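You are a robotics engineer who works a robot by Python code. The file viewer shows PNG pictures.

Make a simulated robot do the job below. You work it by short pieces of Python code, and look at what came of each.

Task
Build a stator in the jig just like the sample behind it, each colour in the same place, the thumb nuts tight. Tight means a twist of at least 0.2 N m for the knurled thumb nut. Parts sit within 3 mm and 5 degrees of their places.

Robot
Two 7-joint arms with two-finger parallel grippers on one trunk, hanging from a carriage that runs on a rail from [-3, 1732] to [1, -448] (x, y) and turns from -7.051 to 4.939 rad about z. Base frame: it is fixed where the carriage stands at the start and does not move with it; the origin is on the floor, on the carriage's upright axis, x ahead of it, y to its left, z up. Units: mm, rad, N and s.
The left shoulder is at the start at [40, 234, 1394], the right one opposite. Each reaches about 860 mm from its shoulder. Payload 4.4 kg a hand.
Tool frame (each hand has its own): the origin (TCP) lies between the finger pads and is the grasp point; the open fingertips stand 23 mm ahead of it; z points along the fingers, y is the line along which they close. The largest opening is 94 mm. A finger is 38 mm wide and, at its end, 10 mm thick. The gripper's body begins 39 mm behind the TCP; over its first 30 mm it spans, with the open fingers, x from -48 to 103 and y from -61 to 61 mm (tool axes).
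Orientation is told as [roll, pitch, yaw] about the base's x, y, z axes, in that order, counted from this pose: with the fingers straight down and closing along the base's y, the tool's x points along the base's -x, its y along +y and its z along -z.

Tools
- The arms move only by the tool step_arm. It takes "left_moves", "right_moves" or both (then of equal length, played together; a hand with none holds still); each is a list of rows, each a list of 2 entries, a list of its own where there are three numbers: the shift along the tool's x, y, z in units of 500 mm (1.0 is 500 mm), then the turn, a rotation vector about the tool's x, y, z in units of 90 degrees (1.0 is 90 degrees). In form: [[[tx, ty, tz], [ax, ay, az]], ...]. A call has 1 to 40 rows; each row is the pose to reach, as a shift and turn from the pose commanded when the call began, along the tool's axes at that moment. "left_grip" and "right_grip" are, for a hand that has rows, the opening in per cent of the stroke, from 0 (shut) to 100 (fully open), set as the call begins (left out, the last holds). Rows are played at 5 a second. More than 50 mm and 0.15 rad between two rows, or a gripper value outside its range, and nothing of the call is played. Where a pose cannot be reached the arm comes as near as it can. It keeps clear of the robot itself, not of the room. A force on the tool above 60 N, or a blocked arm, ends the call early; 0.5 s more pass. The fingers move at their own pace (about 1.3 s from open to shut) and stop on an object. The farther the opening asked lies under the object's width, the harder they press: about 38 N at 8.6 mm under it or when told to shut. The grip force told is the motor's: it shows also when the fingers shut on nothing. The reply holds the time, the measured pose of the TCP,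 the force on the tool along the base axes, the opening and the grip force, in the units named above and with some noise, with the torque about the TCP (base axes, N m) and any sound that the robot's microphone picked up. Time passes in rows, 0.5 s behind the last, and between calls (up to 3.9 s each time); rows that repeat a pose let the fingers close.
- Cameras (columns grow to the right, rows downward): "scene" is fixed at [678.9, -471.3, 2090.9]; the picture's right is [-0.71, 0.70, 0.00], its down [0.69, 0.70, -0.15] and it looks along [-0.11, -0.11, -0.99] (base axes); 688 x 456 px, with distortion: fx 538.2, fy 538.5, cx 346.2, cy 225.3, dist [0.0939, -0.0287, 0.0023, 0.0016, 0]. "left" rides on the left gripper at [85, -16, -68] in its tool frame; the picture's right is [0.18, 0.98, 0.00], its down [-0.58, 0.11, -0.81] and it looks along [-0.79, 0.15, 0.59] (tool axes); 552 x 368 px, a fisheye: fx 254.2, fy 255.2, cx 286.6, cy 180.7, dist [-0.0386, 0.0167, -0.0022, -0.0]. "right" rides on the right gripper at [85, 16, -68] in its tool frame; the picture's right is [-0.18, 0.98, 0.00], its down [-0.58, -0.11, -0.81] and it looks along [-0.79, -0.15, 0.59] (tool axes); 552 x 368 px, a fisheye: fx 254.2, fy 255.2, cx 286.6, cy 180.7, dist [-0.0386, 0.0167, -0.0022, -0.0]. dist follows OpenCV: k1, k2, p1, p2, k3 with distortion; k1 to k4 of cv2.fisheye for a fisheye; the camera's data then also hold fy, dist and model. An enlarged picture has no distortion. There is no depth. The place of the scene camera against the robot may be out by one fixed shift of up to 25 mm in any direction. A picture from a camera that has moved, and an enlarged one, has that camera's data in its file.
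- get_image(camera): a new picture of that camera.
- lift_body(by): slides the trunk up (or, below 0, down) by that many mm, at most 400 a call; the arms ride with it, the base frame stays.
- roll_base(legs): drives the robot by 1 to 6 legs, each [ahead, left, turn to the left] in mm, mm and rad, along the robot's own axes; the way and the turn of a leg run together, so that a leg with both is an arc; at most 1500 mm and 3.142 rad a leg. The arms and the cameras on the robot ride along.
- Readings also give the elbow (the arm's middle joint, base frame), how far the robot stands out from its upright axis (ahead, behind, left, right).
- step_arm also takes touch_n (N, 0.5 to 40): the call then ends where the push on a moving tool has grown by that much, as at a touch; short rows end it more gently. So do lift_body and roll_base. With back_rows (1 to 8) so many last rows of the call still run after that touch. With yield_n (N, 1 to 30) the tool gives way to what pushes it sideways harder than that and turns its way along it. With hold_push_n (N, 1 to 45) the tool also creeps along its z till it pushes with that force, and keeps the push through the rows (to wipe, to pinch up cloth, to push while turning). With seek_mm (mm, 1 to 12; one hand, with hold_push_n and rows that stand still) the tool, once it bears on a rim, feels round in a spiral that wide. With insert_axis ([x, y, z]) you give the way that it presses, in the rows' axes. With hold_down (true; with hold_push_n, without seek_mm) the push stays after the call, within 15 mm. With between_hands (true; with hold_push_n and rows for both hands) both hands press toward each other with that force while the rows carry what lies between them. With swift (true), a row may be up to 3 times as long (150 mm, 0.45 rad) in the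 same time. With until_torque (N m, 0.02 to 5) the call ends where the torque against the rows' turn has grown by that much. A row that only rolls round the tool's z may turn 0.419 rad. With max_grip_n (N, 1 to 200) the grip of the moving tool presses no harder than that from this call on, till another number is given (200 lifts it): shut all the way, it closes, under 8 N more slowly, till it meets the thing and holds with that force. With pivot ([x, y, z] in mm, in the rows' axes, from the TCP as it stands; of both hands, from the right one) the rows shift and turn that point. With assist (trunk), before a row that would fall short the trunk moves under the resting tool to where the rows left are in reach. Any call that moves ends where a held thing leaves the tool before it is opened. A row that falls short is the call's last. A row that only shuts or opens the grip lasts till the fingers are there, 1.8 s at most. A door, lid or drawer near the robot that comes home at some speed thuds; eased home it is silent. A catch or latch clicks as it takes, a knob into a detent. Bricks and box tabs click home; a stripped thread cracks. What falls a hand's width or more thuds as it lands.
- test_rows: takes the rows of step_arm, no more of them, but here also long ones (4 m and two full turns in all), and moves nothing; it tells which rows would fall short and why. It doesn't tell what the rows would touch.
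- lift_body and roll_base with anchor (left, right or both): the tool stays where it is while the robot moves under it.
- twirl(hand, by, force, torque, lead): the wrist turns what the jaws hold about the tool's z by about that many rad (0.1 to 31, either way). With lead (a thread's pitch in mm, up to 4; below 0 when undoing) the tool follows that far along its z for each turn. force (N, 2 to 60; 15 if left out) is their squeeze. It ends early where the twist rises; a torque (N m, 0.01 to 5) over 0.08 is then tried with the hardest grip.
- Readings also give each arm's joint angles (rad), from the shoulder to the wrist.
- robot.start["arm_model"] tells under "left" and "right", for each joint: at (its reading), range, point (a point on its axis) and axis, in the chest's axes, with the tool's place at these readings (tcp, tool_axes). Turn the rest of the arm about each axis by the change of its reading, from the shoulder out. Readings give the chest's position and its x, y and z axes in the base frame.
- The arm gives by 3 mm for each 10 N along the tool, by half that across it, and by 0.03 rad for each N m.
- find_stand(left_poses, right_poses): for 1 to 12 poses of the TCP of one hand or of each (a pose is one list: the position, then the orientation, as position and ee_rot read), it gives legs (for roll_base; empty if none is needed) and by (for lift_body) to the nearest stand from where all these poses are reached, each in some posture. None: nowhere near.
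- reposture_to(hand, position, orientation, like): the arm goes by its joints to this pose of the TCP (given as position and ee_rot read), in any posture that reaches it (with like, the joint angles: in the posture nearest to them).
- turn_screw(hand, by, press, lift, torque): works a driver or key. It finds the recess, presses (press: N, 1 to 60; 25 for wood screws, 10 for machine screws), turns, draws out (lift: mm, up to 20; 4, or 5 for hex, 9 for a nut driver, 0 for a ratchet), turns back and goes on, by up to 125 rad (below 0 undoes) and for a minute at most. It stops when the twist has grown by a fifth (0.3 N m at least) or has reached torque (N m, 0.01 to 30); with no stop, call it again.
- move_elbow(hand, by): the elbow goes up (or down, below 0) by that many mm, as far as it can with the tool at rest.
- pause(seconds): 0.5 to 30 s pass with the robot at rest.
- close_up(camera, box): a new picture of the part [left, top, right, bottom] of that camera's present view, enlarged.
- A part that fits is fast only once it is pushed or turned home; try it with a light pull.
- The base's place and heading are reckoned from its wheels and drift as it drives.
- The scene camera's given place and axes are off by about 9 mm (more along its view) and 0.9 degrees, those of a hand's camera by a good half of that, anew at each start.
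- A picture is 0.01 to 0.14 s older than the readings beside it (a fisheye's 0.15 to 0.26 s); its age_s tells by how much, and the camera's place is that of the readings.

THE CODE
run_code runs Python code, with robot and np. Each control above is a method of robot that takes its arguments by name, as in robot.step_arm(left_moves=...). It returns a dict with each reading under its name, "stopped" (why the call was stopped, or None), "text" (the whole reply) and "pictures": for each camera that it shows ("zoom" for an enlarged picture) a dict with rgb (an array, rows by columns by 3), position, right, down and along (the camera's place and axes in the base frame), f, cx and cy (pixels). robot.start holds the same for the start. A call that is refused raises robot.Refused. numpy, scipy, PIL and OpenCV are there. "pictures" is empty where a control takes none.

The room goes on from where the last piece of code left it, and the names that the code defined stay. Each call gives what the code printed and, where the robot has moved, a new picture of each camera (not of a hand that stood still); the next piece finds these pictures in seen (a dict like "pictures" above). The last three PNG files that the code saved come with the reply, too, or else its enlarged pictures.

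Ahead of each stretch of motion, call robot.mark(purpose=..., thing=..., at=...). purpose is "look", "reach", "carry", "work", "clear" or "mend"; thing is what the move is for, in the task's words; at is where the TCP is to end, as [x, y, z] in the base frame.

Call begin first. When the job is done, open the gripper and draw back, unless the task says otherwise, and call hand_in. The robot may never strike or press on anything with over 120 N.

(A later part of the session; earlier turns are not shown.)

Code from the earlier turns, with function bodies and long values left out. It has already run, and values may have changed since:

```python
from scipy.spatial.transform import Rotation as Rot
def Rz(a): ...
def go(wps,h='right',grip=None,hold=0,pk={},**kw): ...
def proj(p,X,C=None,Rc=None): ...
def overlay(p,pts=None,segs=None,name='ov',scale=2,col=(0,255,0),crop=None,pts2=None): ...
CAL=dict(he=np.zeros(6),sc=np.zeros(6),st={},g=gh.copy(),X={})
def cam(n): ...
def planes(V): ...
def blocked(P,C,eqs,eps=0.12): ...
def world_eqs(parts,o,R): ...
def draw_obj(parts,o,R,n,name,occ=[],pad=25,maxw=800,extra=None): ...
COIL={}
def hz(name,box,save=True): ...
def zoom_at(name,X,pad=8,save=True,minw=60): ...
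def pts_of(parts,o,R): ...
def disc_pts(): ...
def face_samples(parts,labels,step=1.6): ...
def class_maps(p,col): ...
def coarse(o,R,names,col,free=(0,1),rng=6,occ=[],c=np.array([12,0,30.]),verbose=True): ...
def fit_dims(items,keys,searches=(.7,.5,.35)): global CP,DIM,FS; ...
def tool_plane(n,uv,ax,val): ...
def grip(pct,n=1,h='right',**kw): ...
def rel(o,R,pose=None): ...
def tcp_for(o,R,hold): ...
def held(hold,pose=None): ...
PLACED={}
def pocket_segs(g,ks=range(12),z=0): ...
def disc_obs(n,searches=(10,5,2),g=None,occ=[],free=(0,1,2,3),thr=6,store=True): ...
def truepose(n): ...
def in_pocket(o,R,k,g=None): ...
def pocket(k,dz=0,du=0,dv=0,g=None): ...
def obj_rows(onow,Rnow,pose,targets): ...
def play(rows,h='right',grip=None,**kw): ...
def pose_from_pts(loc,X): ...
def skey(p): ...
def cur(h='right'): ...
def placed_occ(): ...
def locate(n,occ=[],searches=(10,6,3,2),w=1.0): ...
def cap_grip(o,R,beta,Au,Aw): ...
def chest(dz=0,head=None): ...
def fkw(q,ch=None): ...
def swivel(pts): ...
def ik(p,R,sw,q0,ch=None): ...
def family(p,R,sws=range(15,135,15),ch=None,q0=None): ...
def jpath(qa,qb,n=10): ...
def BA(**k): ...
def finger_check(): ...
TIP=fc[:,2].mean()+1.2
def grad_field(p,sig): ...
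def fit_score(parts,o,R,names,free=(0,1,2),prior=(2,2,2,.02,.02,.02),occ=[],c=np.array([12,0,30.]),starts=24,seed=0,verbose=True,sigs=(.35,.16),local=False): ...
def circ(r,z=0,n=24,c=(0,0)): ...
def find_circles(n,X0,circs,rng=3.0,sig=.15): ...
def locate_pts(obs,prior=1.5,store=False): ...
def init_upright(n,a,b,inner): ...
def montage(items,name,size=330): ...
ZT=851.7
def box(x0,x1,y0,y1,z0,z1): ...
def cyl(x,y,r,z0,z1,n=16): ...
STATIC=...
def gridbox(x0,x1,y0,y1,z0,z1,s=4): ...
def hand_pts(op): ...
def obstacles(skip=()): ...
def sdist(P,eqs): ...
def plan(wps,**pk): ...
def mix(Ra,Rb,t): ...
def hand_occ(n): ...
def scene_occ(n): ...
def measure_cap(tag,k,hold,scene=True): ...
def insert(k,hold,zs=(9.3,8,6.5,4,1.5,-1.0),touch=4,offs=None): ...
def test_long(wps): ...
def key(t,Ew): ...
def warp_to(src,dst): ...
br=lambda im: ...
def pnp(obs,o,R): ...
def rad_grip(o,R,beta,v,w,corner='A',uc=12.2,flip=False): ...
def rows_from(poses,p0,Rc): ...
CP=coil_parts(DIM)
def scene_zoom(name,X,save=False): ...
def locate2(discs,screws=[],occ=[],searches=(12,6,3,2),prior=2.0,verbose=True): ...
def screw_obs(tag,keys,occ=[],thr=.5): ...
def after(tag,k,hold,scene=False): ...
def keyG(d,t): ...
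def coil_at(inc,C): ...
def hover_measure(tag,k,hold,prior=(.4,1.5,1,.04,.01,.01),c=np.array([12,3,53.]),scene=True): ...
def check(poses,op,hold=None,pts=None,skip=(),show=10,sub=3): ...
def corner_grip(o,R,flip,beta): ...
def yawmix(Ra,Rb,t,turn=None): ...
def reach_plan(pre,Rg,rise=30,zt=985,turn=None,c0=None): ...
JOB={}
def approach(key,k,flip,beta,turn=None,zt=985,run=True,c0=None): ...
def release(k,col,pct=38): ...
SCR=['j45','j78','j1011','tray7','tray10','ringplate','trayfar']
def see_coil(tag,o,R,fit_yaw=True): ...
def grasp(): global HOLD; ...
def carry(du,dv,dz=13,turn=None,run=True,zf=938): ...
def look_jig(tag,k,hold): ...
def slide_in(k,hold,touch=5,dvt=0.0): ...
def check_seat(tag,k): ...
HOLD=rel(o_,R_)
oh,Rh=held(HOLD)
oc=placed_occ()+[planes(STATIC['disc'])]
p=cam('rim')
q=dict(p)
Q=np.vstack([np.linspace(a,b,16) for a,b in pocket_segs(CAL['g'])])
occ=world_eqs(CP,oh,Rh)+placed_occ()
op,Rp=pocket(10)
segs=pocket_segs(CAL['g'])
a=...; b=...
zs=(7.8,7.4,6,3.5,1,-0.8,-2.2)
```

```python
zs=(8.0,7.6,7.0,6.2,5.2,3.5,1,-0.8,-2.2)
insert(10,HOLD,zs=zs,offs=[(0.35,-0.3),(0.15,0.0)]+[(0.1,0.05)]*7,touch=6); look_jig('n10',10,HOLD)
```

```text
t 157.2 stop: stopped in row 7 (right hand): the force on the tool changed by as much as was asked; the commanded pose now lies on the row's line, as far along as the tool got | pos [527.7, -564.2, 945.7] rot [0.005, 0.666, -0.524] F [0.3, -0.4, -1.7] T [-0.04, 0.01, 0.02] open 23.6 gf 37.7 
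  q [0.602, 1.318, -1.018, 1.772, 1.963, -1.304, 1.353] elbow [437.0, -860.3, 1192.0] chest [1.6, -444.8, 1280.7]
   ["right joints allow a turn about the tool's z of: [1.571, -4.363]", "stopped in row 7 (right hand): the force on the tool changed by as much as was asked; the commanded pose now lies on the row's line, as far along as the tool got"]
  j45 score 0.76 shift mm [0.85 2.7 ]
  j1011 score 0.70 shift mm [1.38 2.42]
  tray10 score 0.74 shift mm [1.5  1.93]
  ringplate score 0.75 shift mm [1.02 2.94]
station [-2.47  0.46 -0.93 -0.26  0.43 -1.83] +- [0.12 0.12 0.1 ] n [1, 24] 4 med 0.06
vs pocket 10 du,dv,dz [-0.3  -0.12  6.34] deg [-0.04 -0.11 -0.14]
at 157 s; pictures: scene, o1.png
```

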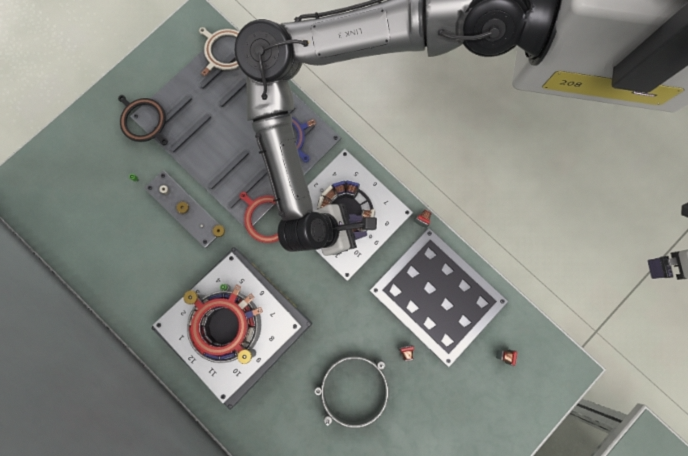

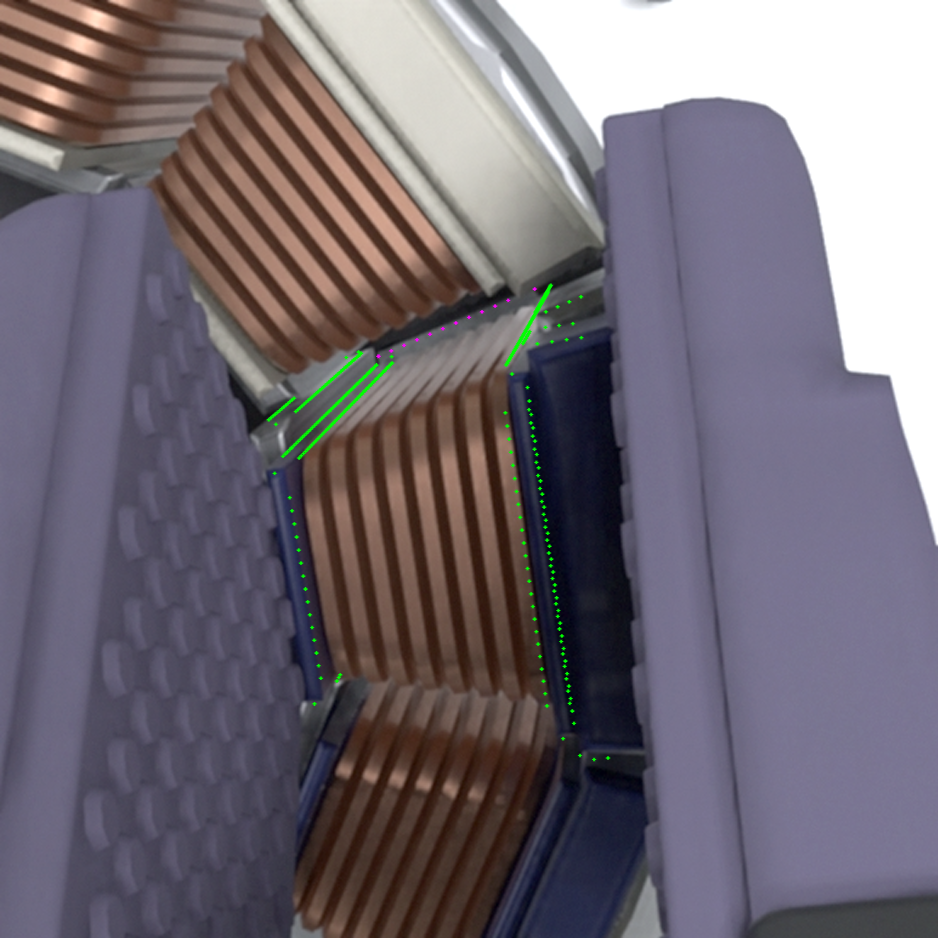

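```python
def seek(mm=1.5,n=10,rows=3,**kw):
    p,R=cur();ax=R.T@[0,0,-1]
    r=play([[[0,0,0],[0,0,0]]]*rows,hold_push_n=n,seek_mm=mm,insert_axis=[float(a) for a in ax],**kw);print(r['text'][-420:]);return r
robot.mark(purpose='work',thing='blue coil into pocket 10',at=tcp_for(*pocket(10),HOLD)[0].tolist())
seek(1.5,9); look_jig('p10',10,HOLD)
```

```text
t 174.5 stop: None | pos [528.1, -564.5, 940.3] rot [-0.004, 0.665, -0.545] F [-3.7, -3.1, 5.9] T [-0.15, 0.21, 0.07] open 23.6 gf 38.4 
  q [0.565, 1.304, -0.984, 1.763, 1.951, -1.302, 1.367] elbow [434.1, -860.4, 1186.3] chest [1.7, -445.2, 1280.8]
   ["right joints allow a turn about the tool's z of: [1.571, -4.363]", 'the right tool went since the first touch: [-0.1, 0.0, -0.1]']
67]
right_elbow: [434.1, -860.4, 1186.3]
right joints allow a turn about the tool's z of: [1.571, -4.363]
the right tool went since the first touch: [-0.1, 0.0, -0.1]
trunk travel left (down, up): [-417.0, 353.0]
robot x, y, heading: [0.4, -447.5, 0.602]
stands out: [460.0, 94.0, 627.0, 661.0]
chest position: [1.7, -445.2, 1280.8]
chest axes: [[0.8242, 0.5663, -0.0002], [-0.5663, 0.8242, -0.0003], [0.0, 0.0004, 1.0]]
  j45 score 0.76 shift mm [-0.72 -0.11]
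  j1011 score 0.71 shift mm [-1.24  0.87]
  tray10 score 0.75 shift mm [-1.13  0.98]
  ringplate score 0.75 shift mm [-0.34 -0.03]
station [ 0.34  1.22  0.05 -1.11  0.95  2.38] +- [0.11 0.11 0.1 ] n [1, 22] 4 med 0.06
vs pocket 10 du,dv,dz [0.   0.29 0.65] deg [ 0.06  0.25 -0.9 ]
at 175 s; pictures: scene, right, o1.png
```

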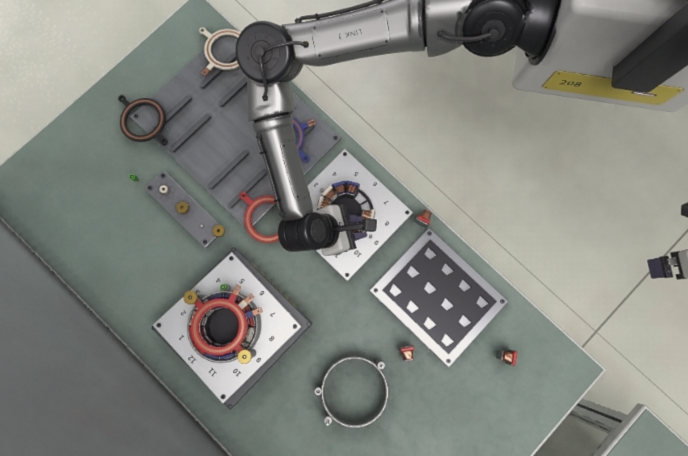

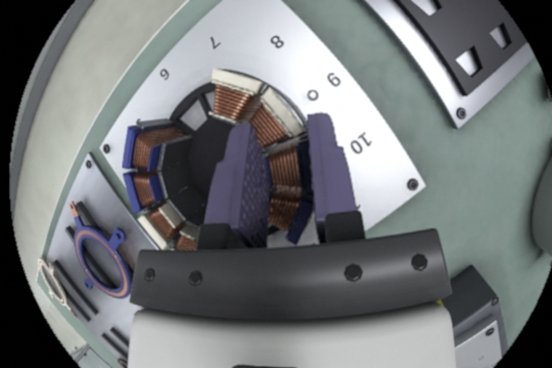

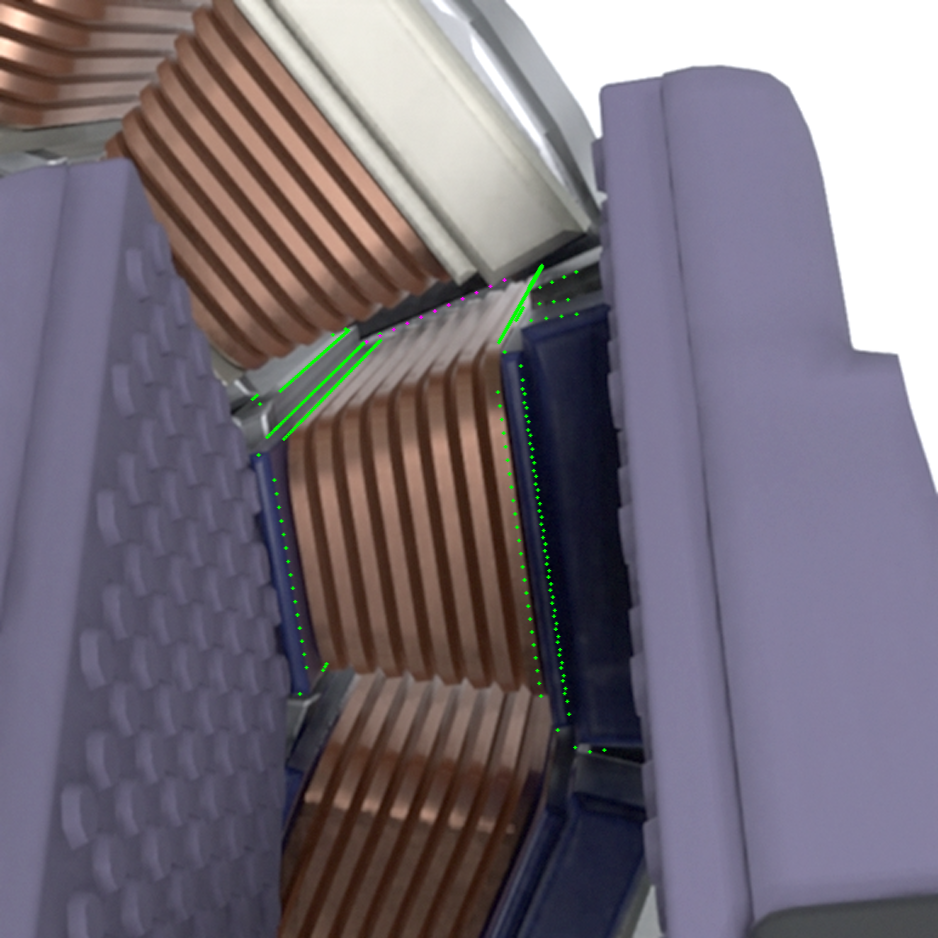

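```python
release(10,'b',pct=35); check_seat('l10',10)
def grasp():
    global HOLD
    key,k,flip,beta=[JOB[a] for a in('key','k','flip','beta')]
    o_,R_=see_coil('h'+key,*COIL[key])
    pg,Rg=corner_grip(o_,R_,flip,beta)
    robot.mark(purpose='reach',thing={'w':'white','r':'red','b':'blue'}[key[0]]+' coil',at=pg.tolist())
    go([(pg,Rg)],pk=dict(acc=9,vend=4));r=grip(0)
    ideal=rel(o_,R_,(pg,Rg));tag='i'+key
    zoom_at(tag,pts_of(CP,o_,R_),pad=20,save=False);so=screw_obs(tag+'x',SCR,occ=[e for v in COIL.values() for e in world_eqs(CP,*v)])
    if so: locate2([],so,searches=(2,),prior=1.5)
    p0,Rt=cur();y=Rt[:,1]*(-1 if flip else 1);Ra=Rz(np.arctan2(y[1],y[0]));oa=o_+R_@[12,0,0]-Ra@[12,0,0];oi,_=held(ideal,(p0,Rt));oa=oa+Ra[:,0]*((oi-oa)@Ra[:,0]);oa[2]=ZT
    o4,R4=fit_score(CP,oa,Ra,[tag],free=(0,1,2),prior=(.35,1.2,.5,1,1,1),local=True);draw_obj(CP,o4,R4,tag,'o2',maxw=600)
    p0,Rt=cur();HOLD=rel(o4,R4);print('hold',HOLD[0],'planned',ideal[0],'corner',R4.T@(p0+Rt@[-18,0,TIP]-o4),'tilt',np.degrees(Rot.from_matrix(HOLD[1].T@ideal[1]).as_rotvec()))
    JOB['from']=COIL.pop(key);return 22.5<r['right_opening']<25.5
approach('r11',7,False,20,run=False)
```

```text
t 176.2 stop: None | pos [528.1, -564.5, 940.4] rot [-0.004, 0.665, -0.545] F [0.6, 0.1, 0.3] T [-0.01, 0.01, -0.02] open 32.8 gf 0.0 
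  q [0.565, 1.306, -0.984, 1.763, 1.953, -1.302, 1.365] elbow [435.5, -861.6, 1186.3] chest [1.7, -444.8, 1280.8]
   ["right joints allow a turn about the tool's z of: [1.571, -4.363]"]
  j45 score 0.77 shift mm [-0.59  0.63]
  j1011 score 0.72 shift mm [-1.17  0.66]
  tray10 score 0.74 shift mm [-1.26  0.7 ]
  ringplate score 0.74 shift mm [-0.15  0.82]
station [ 0.22  1.29  0.09 -0.85  0.74 -0.39] +- [0.11 0.12 0.1 ] n [1, 23] 4 med 0.06
score [np.float64(0.58), np.float64(0.58), np.float64(0.58), np.float64(0.58), np.float64(0.58)] moved [0.09 0.48 0.86] [ 0.07 -0.37 -0.86] o [ 520.11 -573.19  863.89] yaw_u 59.2
vs pocket 10 du,dv,dz [0.48 0.28 0.82] deg [-0.29 -0.25 -0.86]
r11 grip [ 484.75 -140.05  926.37] [-0.   20.   31.22] -> pocket 7 [ 455.63 -584.88  937.48] [-0.   20.   60.04]
clear: {} of 14
clear: {'finger/r11': '5.9@1.0'} of 1
at pocket clear: {'finger/P8': '2.0@0.0', 'finger/P5': '3.4@0.0'} of 1
every row is in reach
at 176 s; pictures: scene, right, o2.png
```

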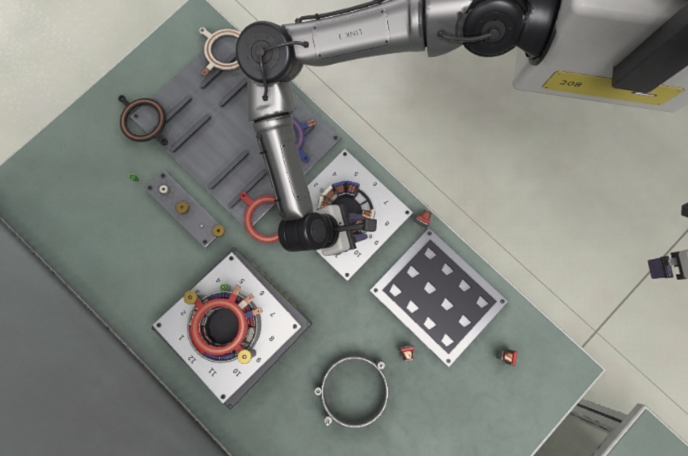

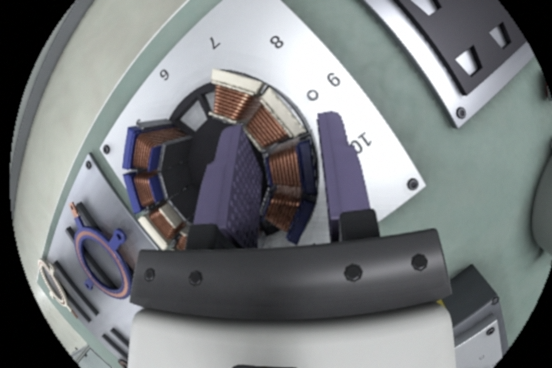

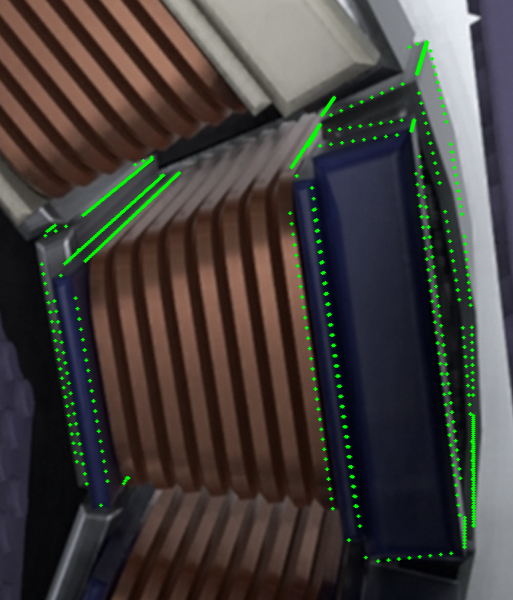

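```python
approach('r11',7,False,20)
```

```text
r11 grip [ 484.75 -140.05  926.37] [-0.   20.   31.22] -> pocket 7 [ 455.63 -584.88  937.48] [-0.   20.   60.04]
clear: {} of 14
clear: {'finger/r11': '5.9@1.0'} of 1
at pocket clear: {'finger/P8': '2.0@0.0', 'finger/P5': '3.4@0.0'} of 1
every row is in reach
t 179.8 stop: None | pos [479.7, -139.6, 953.7] rot [-0.002, 0.343, 0.558] F [0.5, 0.2, 0.1] T [0.03, 0.0, 0.04] open 41.9 gf 0.1 
  q [1.176, 0.124, -1.351, 1.016, 1.422, -1.714, 0.92] elbow [463.5, -427.4, 1141.2] chest [1.4, -444.8, 1279.8]
   ["right joints allow a turn about the tool's z of: [2.094, -3.84]"]
score [np.float64(0.503), np.float64(0.503), np.float64(0.503), np.float64(0.503), np.float64(0.503)] moved [-0.42 -0.32 -0.73] [ 0.    0.   -0.37] o [ 493.8  -148.9   851.22] yaw_u 120.9
at 180 s; pictures: scene, right, o1.png
```

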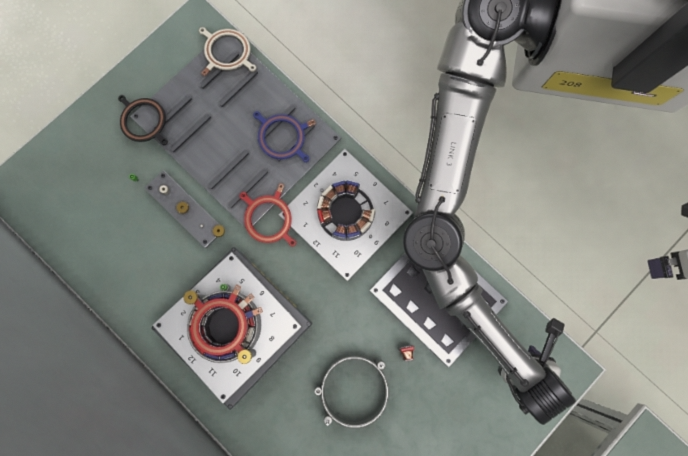

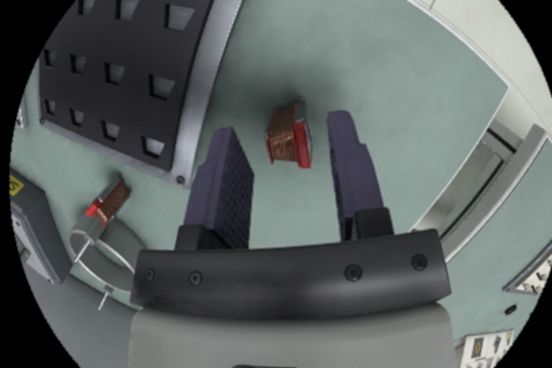

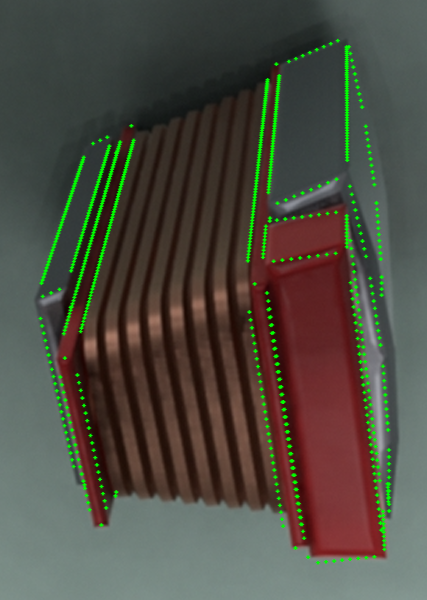

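```python
if grasp():
    if carry(8,3):
        look_jig('j7',7,HOLD)
```

```text
score [np.float64(0.497), np.float64(0.497), np.float64(0.497), np.float64(0.497), np.float64(0.497)] moved [-0.39 -0.32 -0.57] [ 0.    0.   -0.42] o [ 493.83 -148.9   851.13] yaw_u 120.8
t 180.9 stop: None | pos [483.8, -139.5, 925.1] rot [0.003, 0.349, 0.547] F [0.3, 0.4, 0.9] T [0.0, 0.0, 0.04] open 41.9 gf 0.0 
  q [1.147, 0.098, -1.358, 0.929, 1.401, -1.676, 0.866] elbow [455.8, -426.9, 1129.8] chest [1.4, -444.7, 1279.8]
   ["right joints allow a turn about the tool's z of: [2.094, -3.84]"]
t 182.1 stop: None | pos [484.9, -140.9, 927.0] rot [-0.003, 0.348, 0.545] F [0.4, -1.3, 3.4] T [-0.08, -0.07, -0.01] open 23.7 gf 37.5 
  q [1.148, 0.098, -1.358, 0.929, 1.4, -1.677, 0.867] elbow [455.2, -425.8, 1128.9] chest [1.6, -444.7, 1279.8]
   ["right joints allow a turn about the tool's z of: [2.094, -3.84]"]
score [np.float64(0.513), np.float64(0.513), np.float64(0.513), np.float64(0.513), np.float64(0.513)] moved [-0.03  0.54  0.22] [0. 0. 0.] o [ 494.44 -149.25  851.92] yaw_u 121.2
hold [-28.84 -11.72  69.53] planned [-28.98 -12.2   68.65] corner [11.79 -6.45 49.36] tilt [ 0.02  0.08 -0.  ]
clear: {'load/disc': '5.0@18.0', 'load/P8': '5.5@18.0', 'finger/P8': '6.8@18.0'} of 18
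every row is in reach
t 186.4 stop: None | pos [445.5, -581.7, 948.3] rot [0.001, 0.349, 1.04] F [0.2, -0.9, -1.7] T [0.03, -0.03, -0.01] open 23.7 gf 37.9 
  q [0.939, 1.297, -1.464, 2.238, 1.297, -1.588, 0.536] elbow [456.6, -840.4, 1205.1] chest [1.3, -444.8, 1279.8]
   ["right joints allow a turn about the tool's z of: [2.443, -3.491]"]
  j78 score 0.72 shift mm [-0.08  0.41]
station [ 0.05 -0.87  1.05 -0.3   0.07  1.81] +- [0.12 0.29 0.22] n [5, 17] 1 med 0.06
vs pocket 7 du,dv,dz [10.08  4.37 10.59] deg [-0.04  0.05 -0.26]
at 186 s; pictures: scene, right, o2.png, o1.png
```

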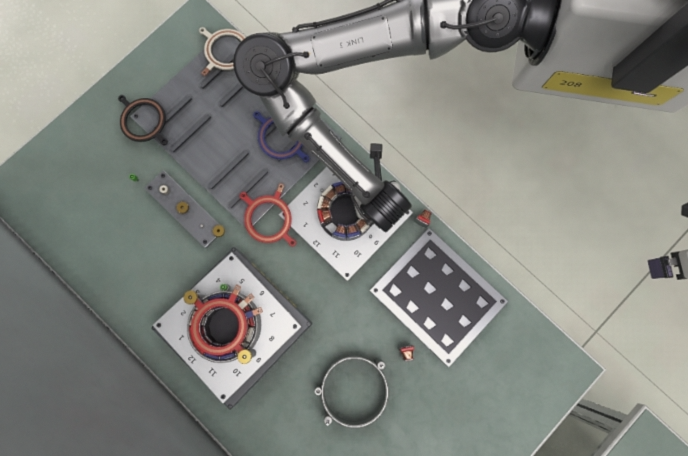

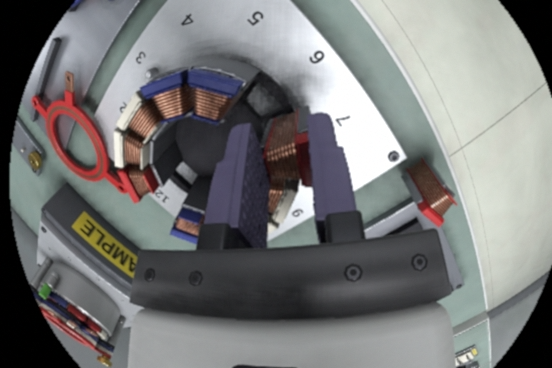

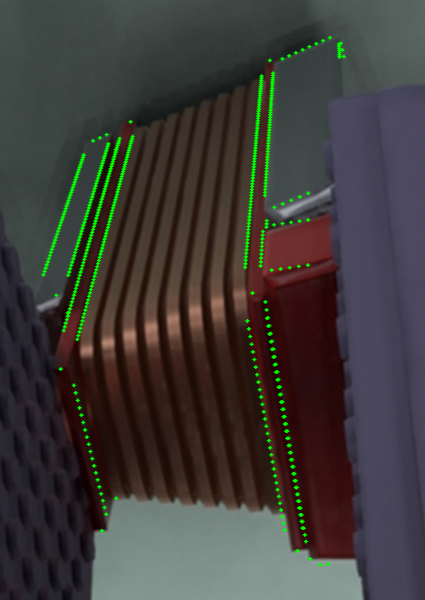

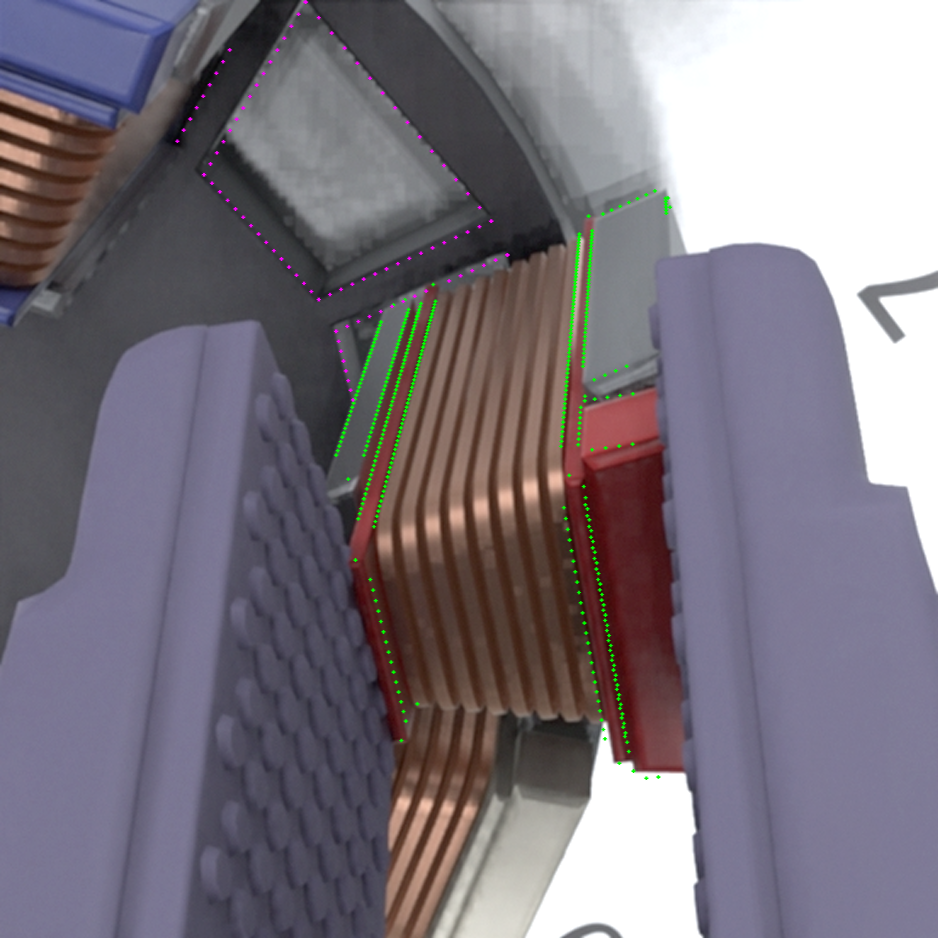

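```python
slide_in(7,HOLD,touch=7); look_jig('k7',7,HOLD)
```

```text
t 189.6 stop: stopped in row 12 (right hand): the force on the tool changed by as much as was asked; the commanded pose now lies on the row's line, as far along as the tool got | pos [457.1, -584.4, 939.6] rot [0.001, 0.35, 1.048] F [-0.1, -0.3, -2.7] T [-0.01, -0.01, 0.01] open 23.7 gf 37.3 
  q [0.929, 1.29, -1.464, 2.194, 1.29, -1.571, 0.492] elbow [455.9, -843.4, 1200.4] chest [1.4, -444.7, 1279.7]
   ["right joints allow a turn about the tool's z of: [2.443, -3.491]", "stopped in row 12 (right hand): the force on the tool changed by as much as was asked; the commanded pose now lies on the row's line, as far along as the tool got"]
  j78 score 0.71 shift mm [1.51 0.89]
station [ 0.87 -2.03  0.33 -0.08  0.04  0.63] +- [0.1  0.34 0.23] n [5, 12] 1 med 0.03
vs pocket 7 du,dv,dz [-0.17  1.29  1.74] deg [-0.13 -0.4  -0.05]
at 190 s; pictures: scene, right, o1.png
```

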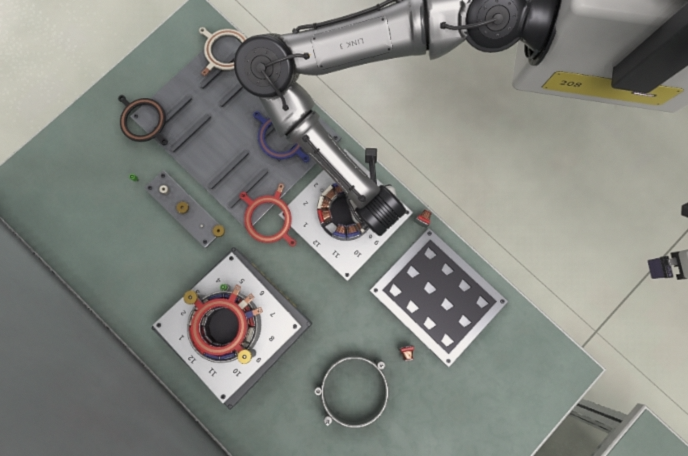

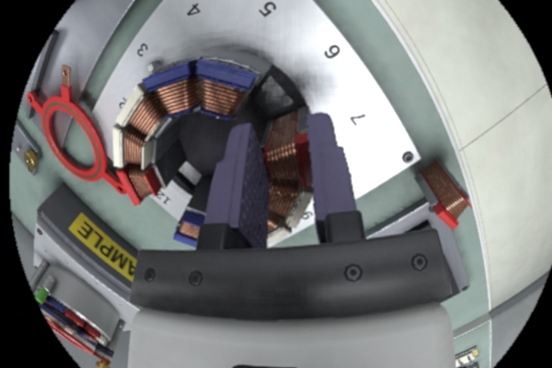

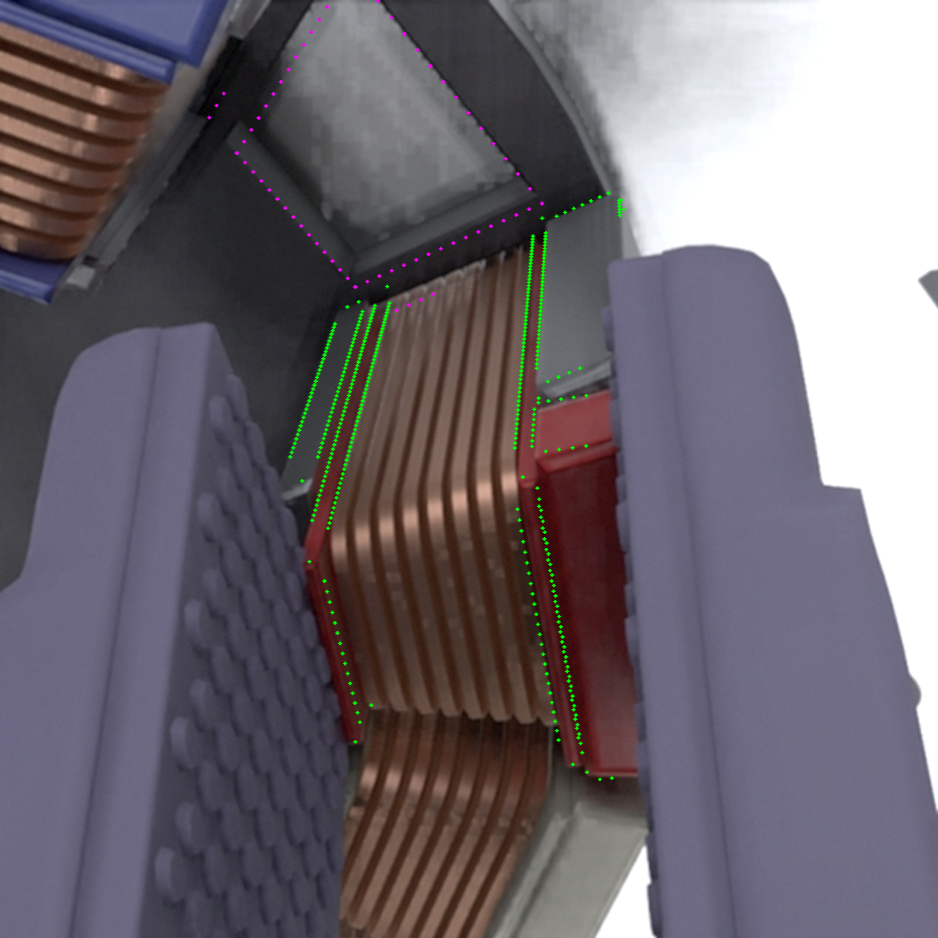

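```python
release(7,'r',pct=35); check_seat('l7',7)
approach('r3',12,True,38,run=False)
approach('r10',6,False,38,run=False)
approach('r3',6,False,38,run=False)
approach('r10',12,True,38,run=False)
```

```text
t 190.3 stop: None | pos [457.1, -584.3, 939.6] rot [0.001, 0.35, 1.048] F [1.1, 0.3, -0.4] T [0.07, -0.01, -0.02] open 32.9 gf 0.1 
  q [0.929, 1.29, -1.464, 2.194, 1.29, -1.571, 0.492] elbow [455.9, -843.4, 1200.4] chest [1.4, -444.7, 1279.8]
   ["right joints allow a turn about the tool's z of: [2.443, -3.491]"]
  j78 score 0.71 shift mm [1.6  0.84]
station [ 1.07 -0.48 -1.26 -0.63 -0.24  2.1 ] +- [0.13 0.17 0.37] n [8, 9] 1 med 0.07
score [np.float64(0.519), np.float64(0.519), np.float64(0.519), np.float64(0.519), np.float64(0.519)] moved [-0.09  0.24 -0.01] [-0.02 -0.06 -0.47] o [ 467.95 -587.55  863.07] yaw_u 149.6
vs pocket 7 du,dv,dz [ 0.19 -0.09  0.  ] deg [-0.01  0.06 -0.47]
r3 grip [ 387.81 -469.05  927.85] [  0.    38.   105.29] -> pocket 12 [ 551.38 -605.92  939.24] [ 0.   38.   90.04]
clear: {} of 10
clear: {'finger/r3': '5.9@1.0'} of 1
at pocket clear: {'finger/P1': '1.4@0.0', 'finger/P11': '1.8@0.0', 'finger/P2': '8.0@0.0', 'finger/P10': '9.9@0.0'} of 1
every row is in reach
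r10 grip [ 632.17 -296.05  928.27] [ -0.    38.   144.24] -> pocket 6 [ 450.78 -605.98  939.24] [ 0.   38.   90.04]
clear: {} of 15
clear: {'finger/r10': '5.9@1.0'} of 1
at pocket clear: {'finger/P5': '1.4@0.0', 'finger/P7': '1.8@0.0', 'finger/P4': '8.0@0.0', 'finger/P8': '9.9@0.0'} of 1
every row is in reach
r3 grip [ 388.23 -470.59  927.85] [  0.    38.   -74.71] -> pocket 6 [ 450.78 -605.98  939.24] [ 0.   38.   90.04]
clear: {} of 20
clear: {'finger/r3': '5.9@1.0'} of 1
at pocket clear: {'finger/P5': '1.4@0.0', 'finger/P7': '1.8@0.0', 'finger/P4': '8.0@0.0', 'finger/P8': '9.9@0.0'} of 1
every row is in reach
r10 grip [ 633.47 -296.99  928.27] [  0.    38.   -35.76] -> pocket 12 [ 551.38 -605.92  939.24] [ 0.   38.   90.04]
clear: {} of 16
clear: {'body/stud1': '-3.1@0.8', 'finger/r10': '5.9@1.0'} of 1
at pocket clear: {'finger/P1': '1.4@0.0', 'finger/P11': '1.8@0.0', 'finger/P2': '8.0@0.0', 'finger/P10': '9.9@0.0'} of 1
every row is in reach
at 190 s; pictures: scene, right, o2.png
```

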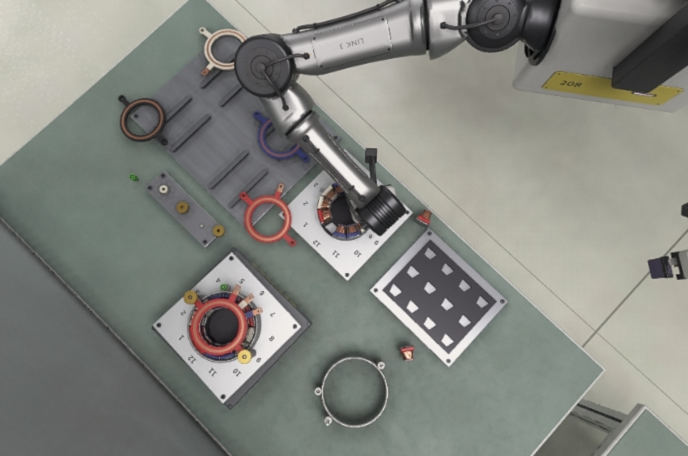

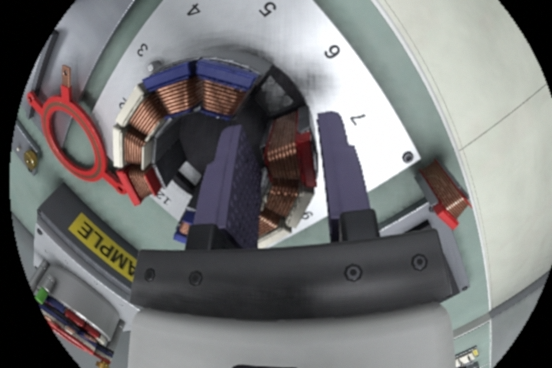

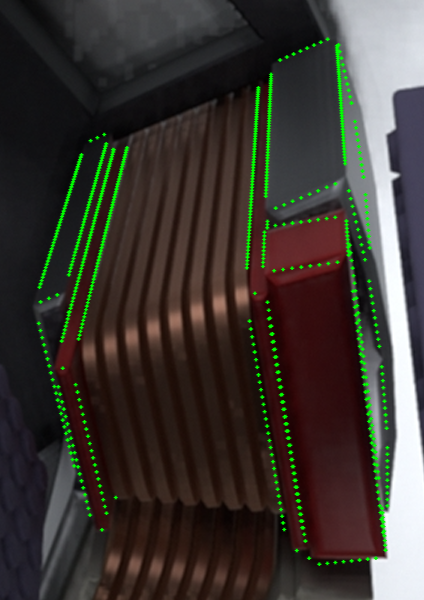

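```python
approach('r3',12,True,38)
```

```text
r3 grip [ 387.81 -469.05  927.85] [  0.    38.   105.29] -> pocket 12 [ 551.38 -605.92  939.24] [ 0.   38.   90.04]
clear: {} of 10
clear: {'finger/r3': '5.9@1.0'} of 1
at pocket clear: {'finger/P1': '1.4@0.0', 'finger/P11': '1.8@0.0', 'finger/P2': '8.0@0.0', 'finger/P10': '9.9@0.0'} of 1
every row is in reach
t 193.2 stop: None | pos [387.0, -467.3, 958.0] rot [0.003, 0.663, 1.84] F [-0.1, -0.5, -0.4] T [0.01, 0.01, -0.03] open 41.7 gf 0.0 
  q [1.388, 0.677, -2.026, 2.229, 1.356, -1.833, 0.421] elbow [537.3, -618.3, 1206.4] chest [1.4, -444.8, 1279.7]
   ["right joints allow a turn about the tool's z of: [2.618, -3.491]"]
score [np.float64(0.548), np.float64(0.548), np.float64(0.548), np.float64(0.548), np.float64(0.548)] moved [-1.96  0.78 -0.85] [ 0.    0.   -0.22] o [ 374.28 -472.21  850.83] yaw_u 15.1
at 193 s; pictures: scene, right, o1.png
```

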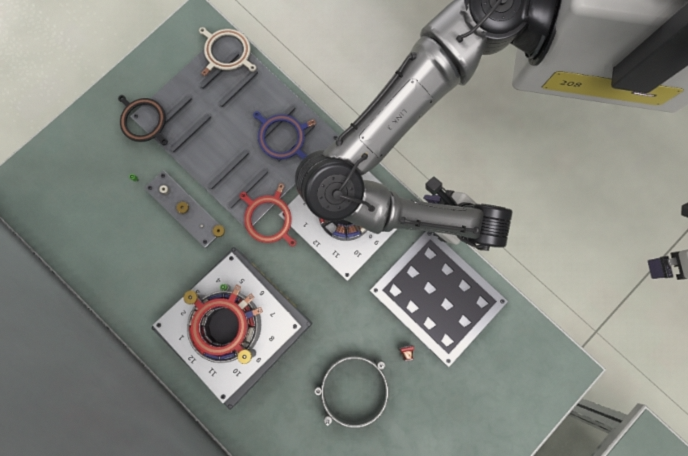

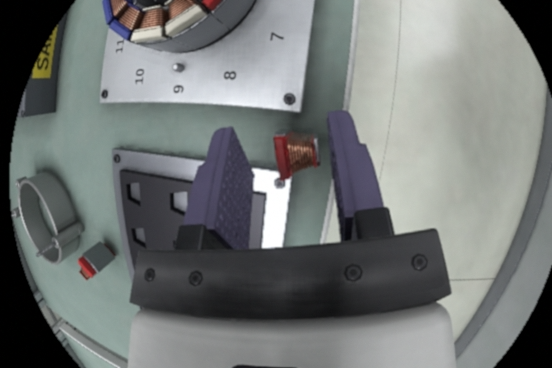

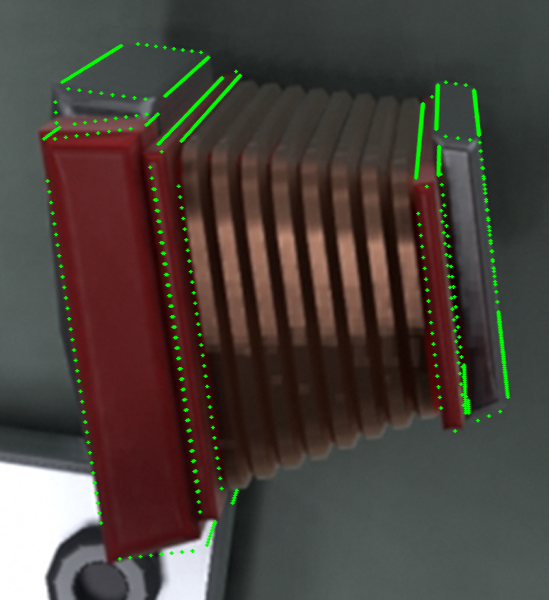

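```python
if grasp():
    if carry(14,0):
        look_jig('j12',12,HOLD)
```

```text
j78 score 0.66 shift mm [1.6 1. ]
  j1011 score 0.69 shift mm [2.44 0.97]
  tray10 score 0.70 shift mm [2.11 0.65]
station [ 1.56 -0.69  0.73 -0.37 -0.22  0.56] +- [0.18 0.17 0.32] n [] 3 med 0.08
score [np.float64(0.55), np.float64(0.55), np.float64(0.55), np.float64(0.55), np.float64(0.55)] moved [-0.37  0.02 -0.2 ] [ 0.    0.   -0.19] o [ 375.87 -472.98  851.5 ] yaw_u 15.1
t 194.3 stop: None | pos [387.2, -468.4, 927.7] rot [-0.001, 0.668, 1.831] F [0.3, 0.2, 0.1] T [0.0, -0.01, 0.0] open 41.7 gf 0.0 
  q [1.381, 0.635, -2.114, 2.171, 1.321, -1.754, 0.433] elbow [533.4, -602.4, 1202.9] chest [1.4, -444.7, 1279.7]
   ["right joints allow a turn about the tool's z of: [2.618, -3.491]"]
t 195.3 stop: None | pos [387.8, -468.8, 927.6] rot [-0.003, 0.668, 1.829] F [0.2, 0.5, 2.2] T [0.01, -0.08, -0.01] open 23.7 gf 37.9 
  q [1.381, 0.635, -2.114, 2.171, 1.321, -1.754, 0.433] elbow [533.8, -602.9, 1204.4] chest [1.6, -444.7, 1279.7]
   ["right joints allow a turn about the tool's z of: [2.618, -3.491]"]
  j78 score 0.66 shift mm [0.95 1.07]
  j1011 score 0.68 shift mm [1.28 0.79]
  tray10 score 0.71 shift mm [0.98 0.73]
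station [ 0.97 -0.83  0.11 -0.43 -0.08  1.01] +- [0.17 0.15 0.31] n [] 3 med 0.08
score [np.float64(0.492), np.float64(0.492), np.float64(0.48), np.float64(0.48), np.float64(0.48)] moved [-0.6  -0.37 -0.94] [0. 0. 0.] o [ 376.11 -473.09  850.76] yaw_u 14.9
hold [-46.91  12.88  60.94] planned [-46.27  12.2   60.52] corner [12.7   1.99 49.37] tilt [-0.16 -0.21 -0.  ]
clear: {'load/P1': '4.5@10.3', 'load/P11': '4.5@10.3', 'load/disc': '5.0@13.0', 'load/trayrim': '8.3@0.0', 'finger/P11': '8.5@13.0', 'load/table': '9.2@0.0', 'finger/P1': '9.7@13.0'} of 13
every row is in reach
t 198.6 stop: None | pos [564.6, -606.0, 952.0] rot [-0.002, 0.669, 1.571] F [-0.2, 0.2, -3.0] T [0.01, 0.01, -0.01] open 23.7 gf 37.7 
  q [1.534, 1.107, -2.14, 1.901, 1.269, -1.681, -0.086] elbow [504.7, -772.0, 1256.3] chest [-0.2, -444.9, 1280.5]
   ["right joints allow a turn about the tool's z of: [3.142, -2.967]"]
  j45 score 0.74 shift mm [0.22 1.07]
station [ 0.91 -0.5   1.    0.21 -0.05  0.55] +- [0.19 0.22 0.39] n [0, 11] 1 med 0.06
vs pocket 12 du,dv,dz [12.37 -1.43 12.37] deg [-0.19  0.1   0.07]
at 199 s; pictures: scene, right, o2.png, o1.png
```

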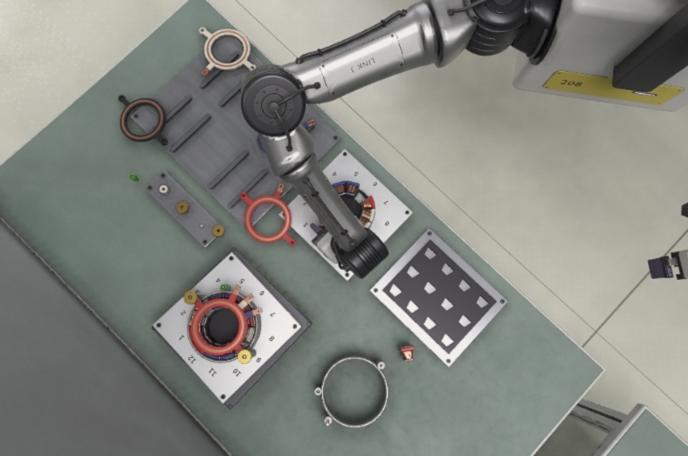

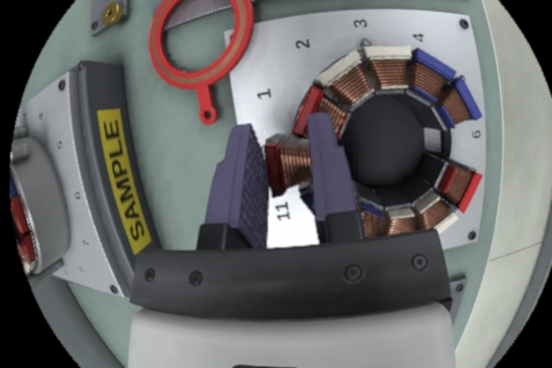

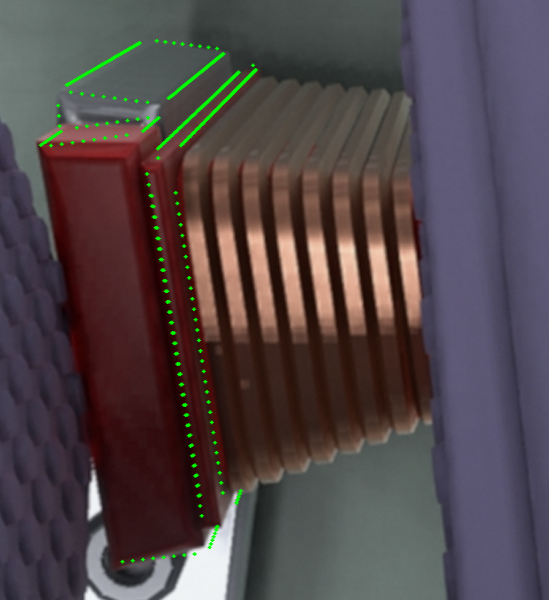

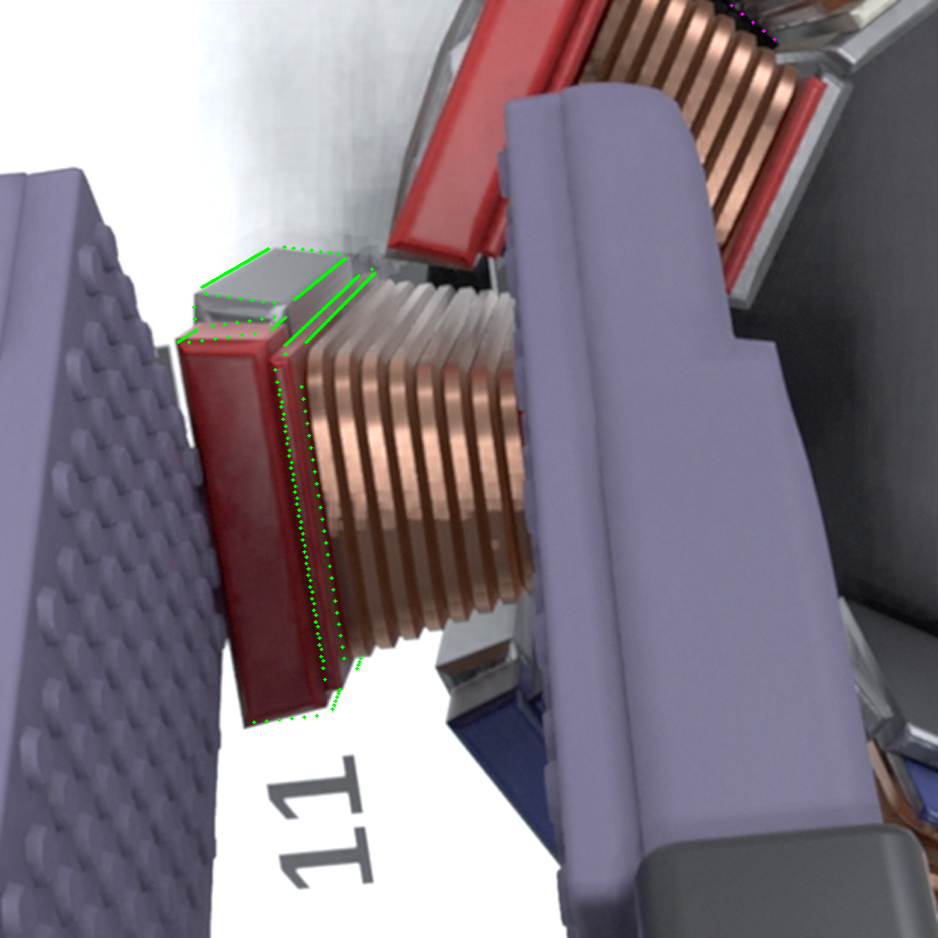

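```python
def jig_parts(ks=None):
    o0=np.r_[CAL['g'][:2],CAL['g'][2]-8];out=[]
    for k in (ks or PLACED):
        o,R=pocket(k);out+=[(V@R.T+o-o0,E) for V,E in CP]
    return out,o0
def vs_coils(names,occ=[],ks=None):
    P_,o0=jig_parts(ks);o,R=fit_score(P_,o0,np.eye(3),names,free=(0,1,2,5),prior=(.7,.7,.7,1,1,.004),occ=list(occ)+[planes(STATIC['disc'])],c=np.array([0,0,40.]),starts=9);return o,R,P_
import time;t0=time.time()
oh,Rh=held(HOLD);o,R,P_=vs_coils(['j12c'],world_eqs(CP,oh,Rh));print(time.time()-t0);draw_obj(P_,o,R,'j12c','o1',maxw=900,occ=world_eqs(CP,oh,Rh))
hz('rr1',[135,0,275,135],save=True);hz('nu1',[80,0,140,45],save=True)
```

```text
score [np.float64(0.539), np.float64(0.539), np.float64(0.539), np.float64(0.539)] moved [ 0.04 -0.09  0.08] [0.   0.   0.05] o [ 501.12 -606.84  863.14] yaw_u 0.0
1.8698735237121582
at 199 s; pictures: o1.png, rr1.png, nu1.png
```

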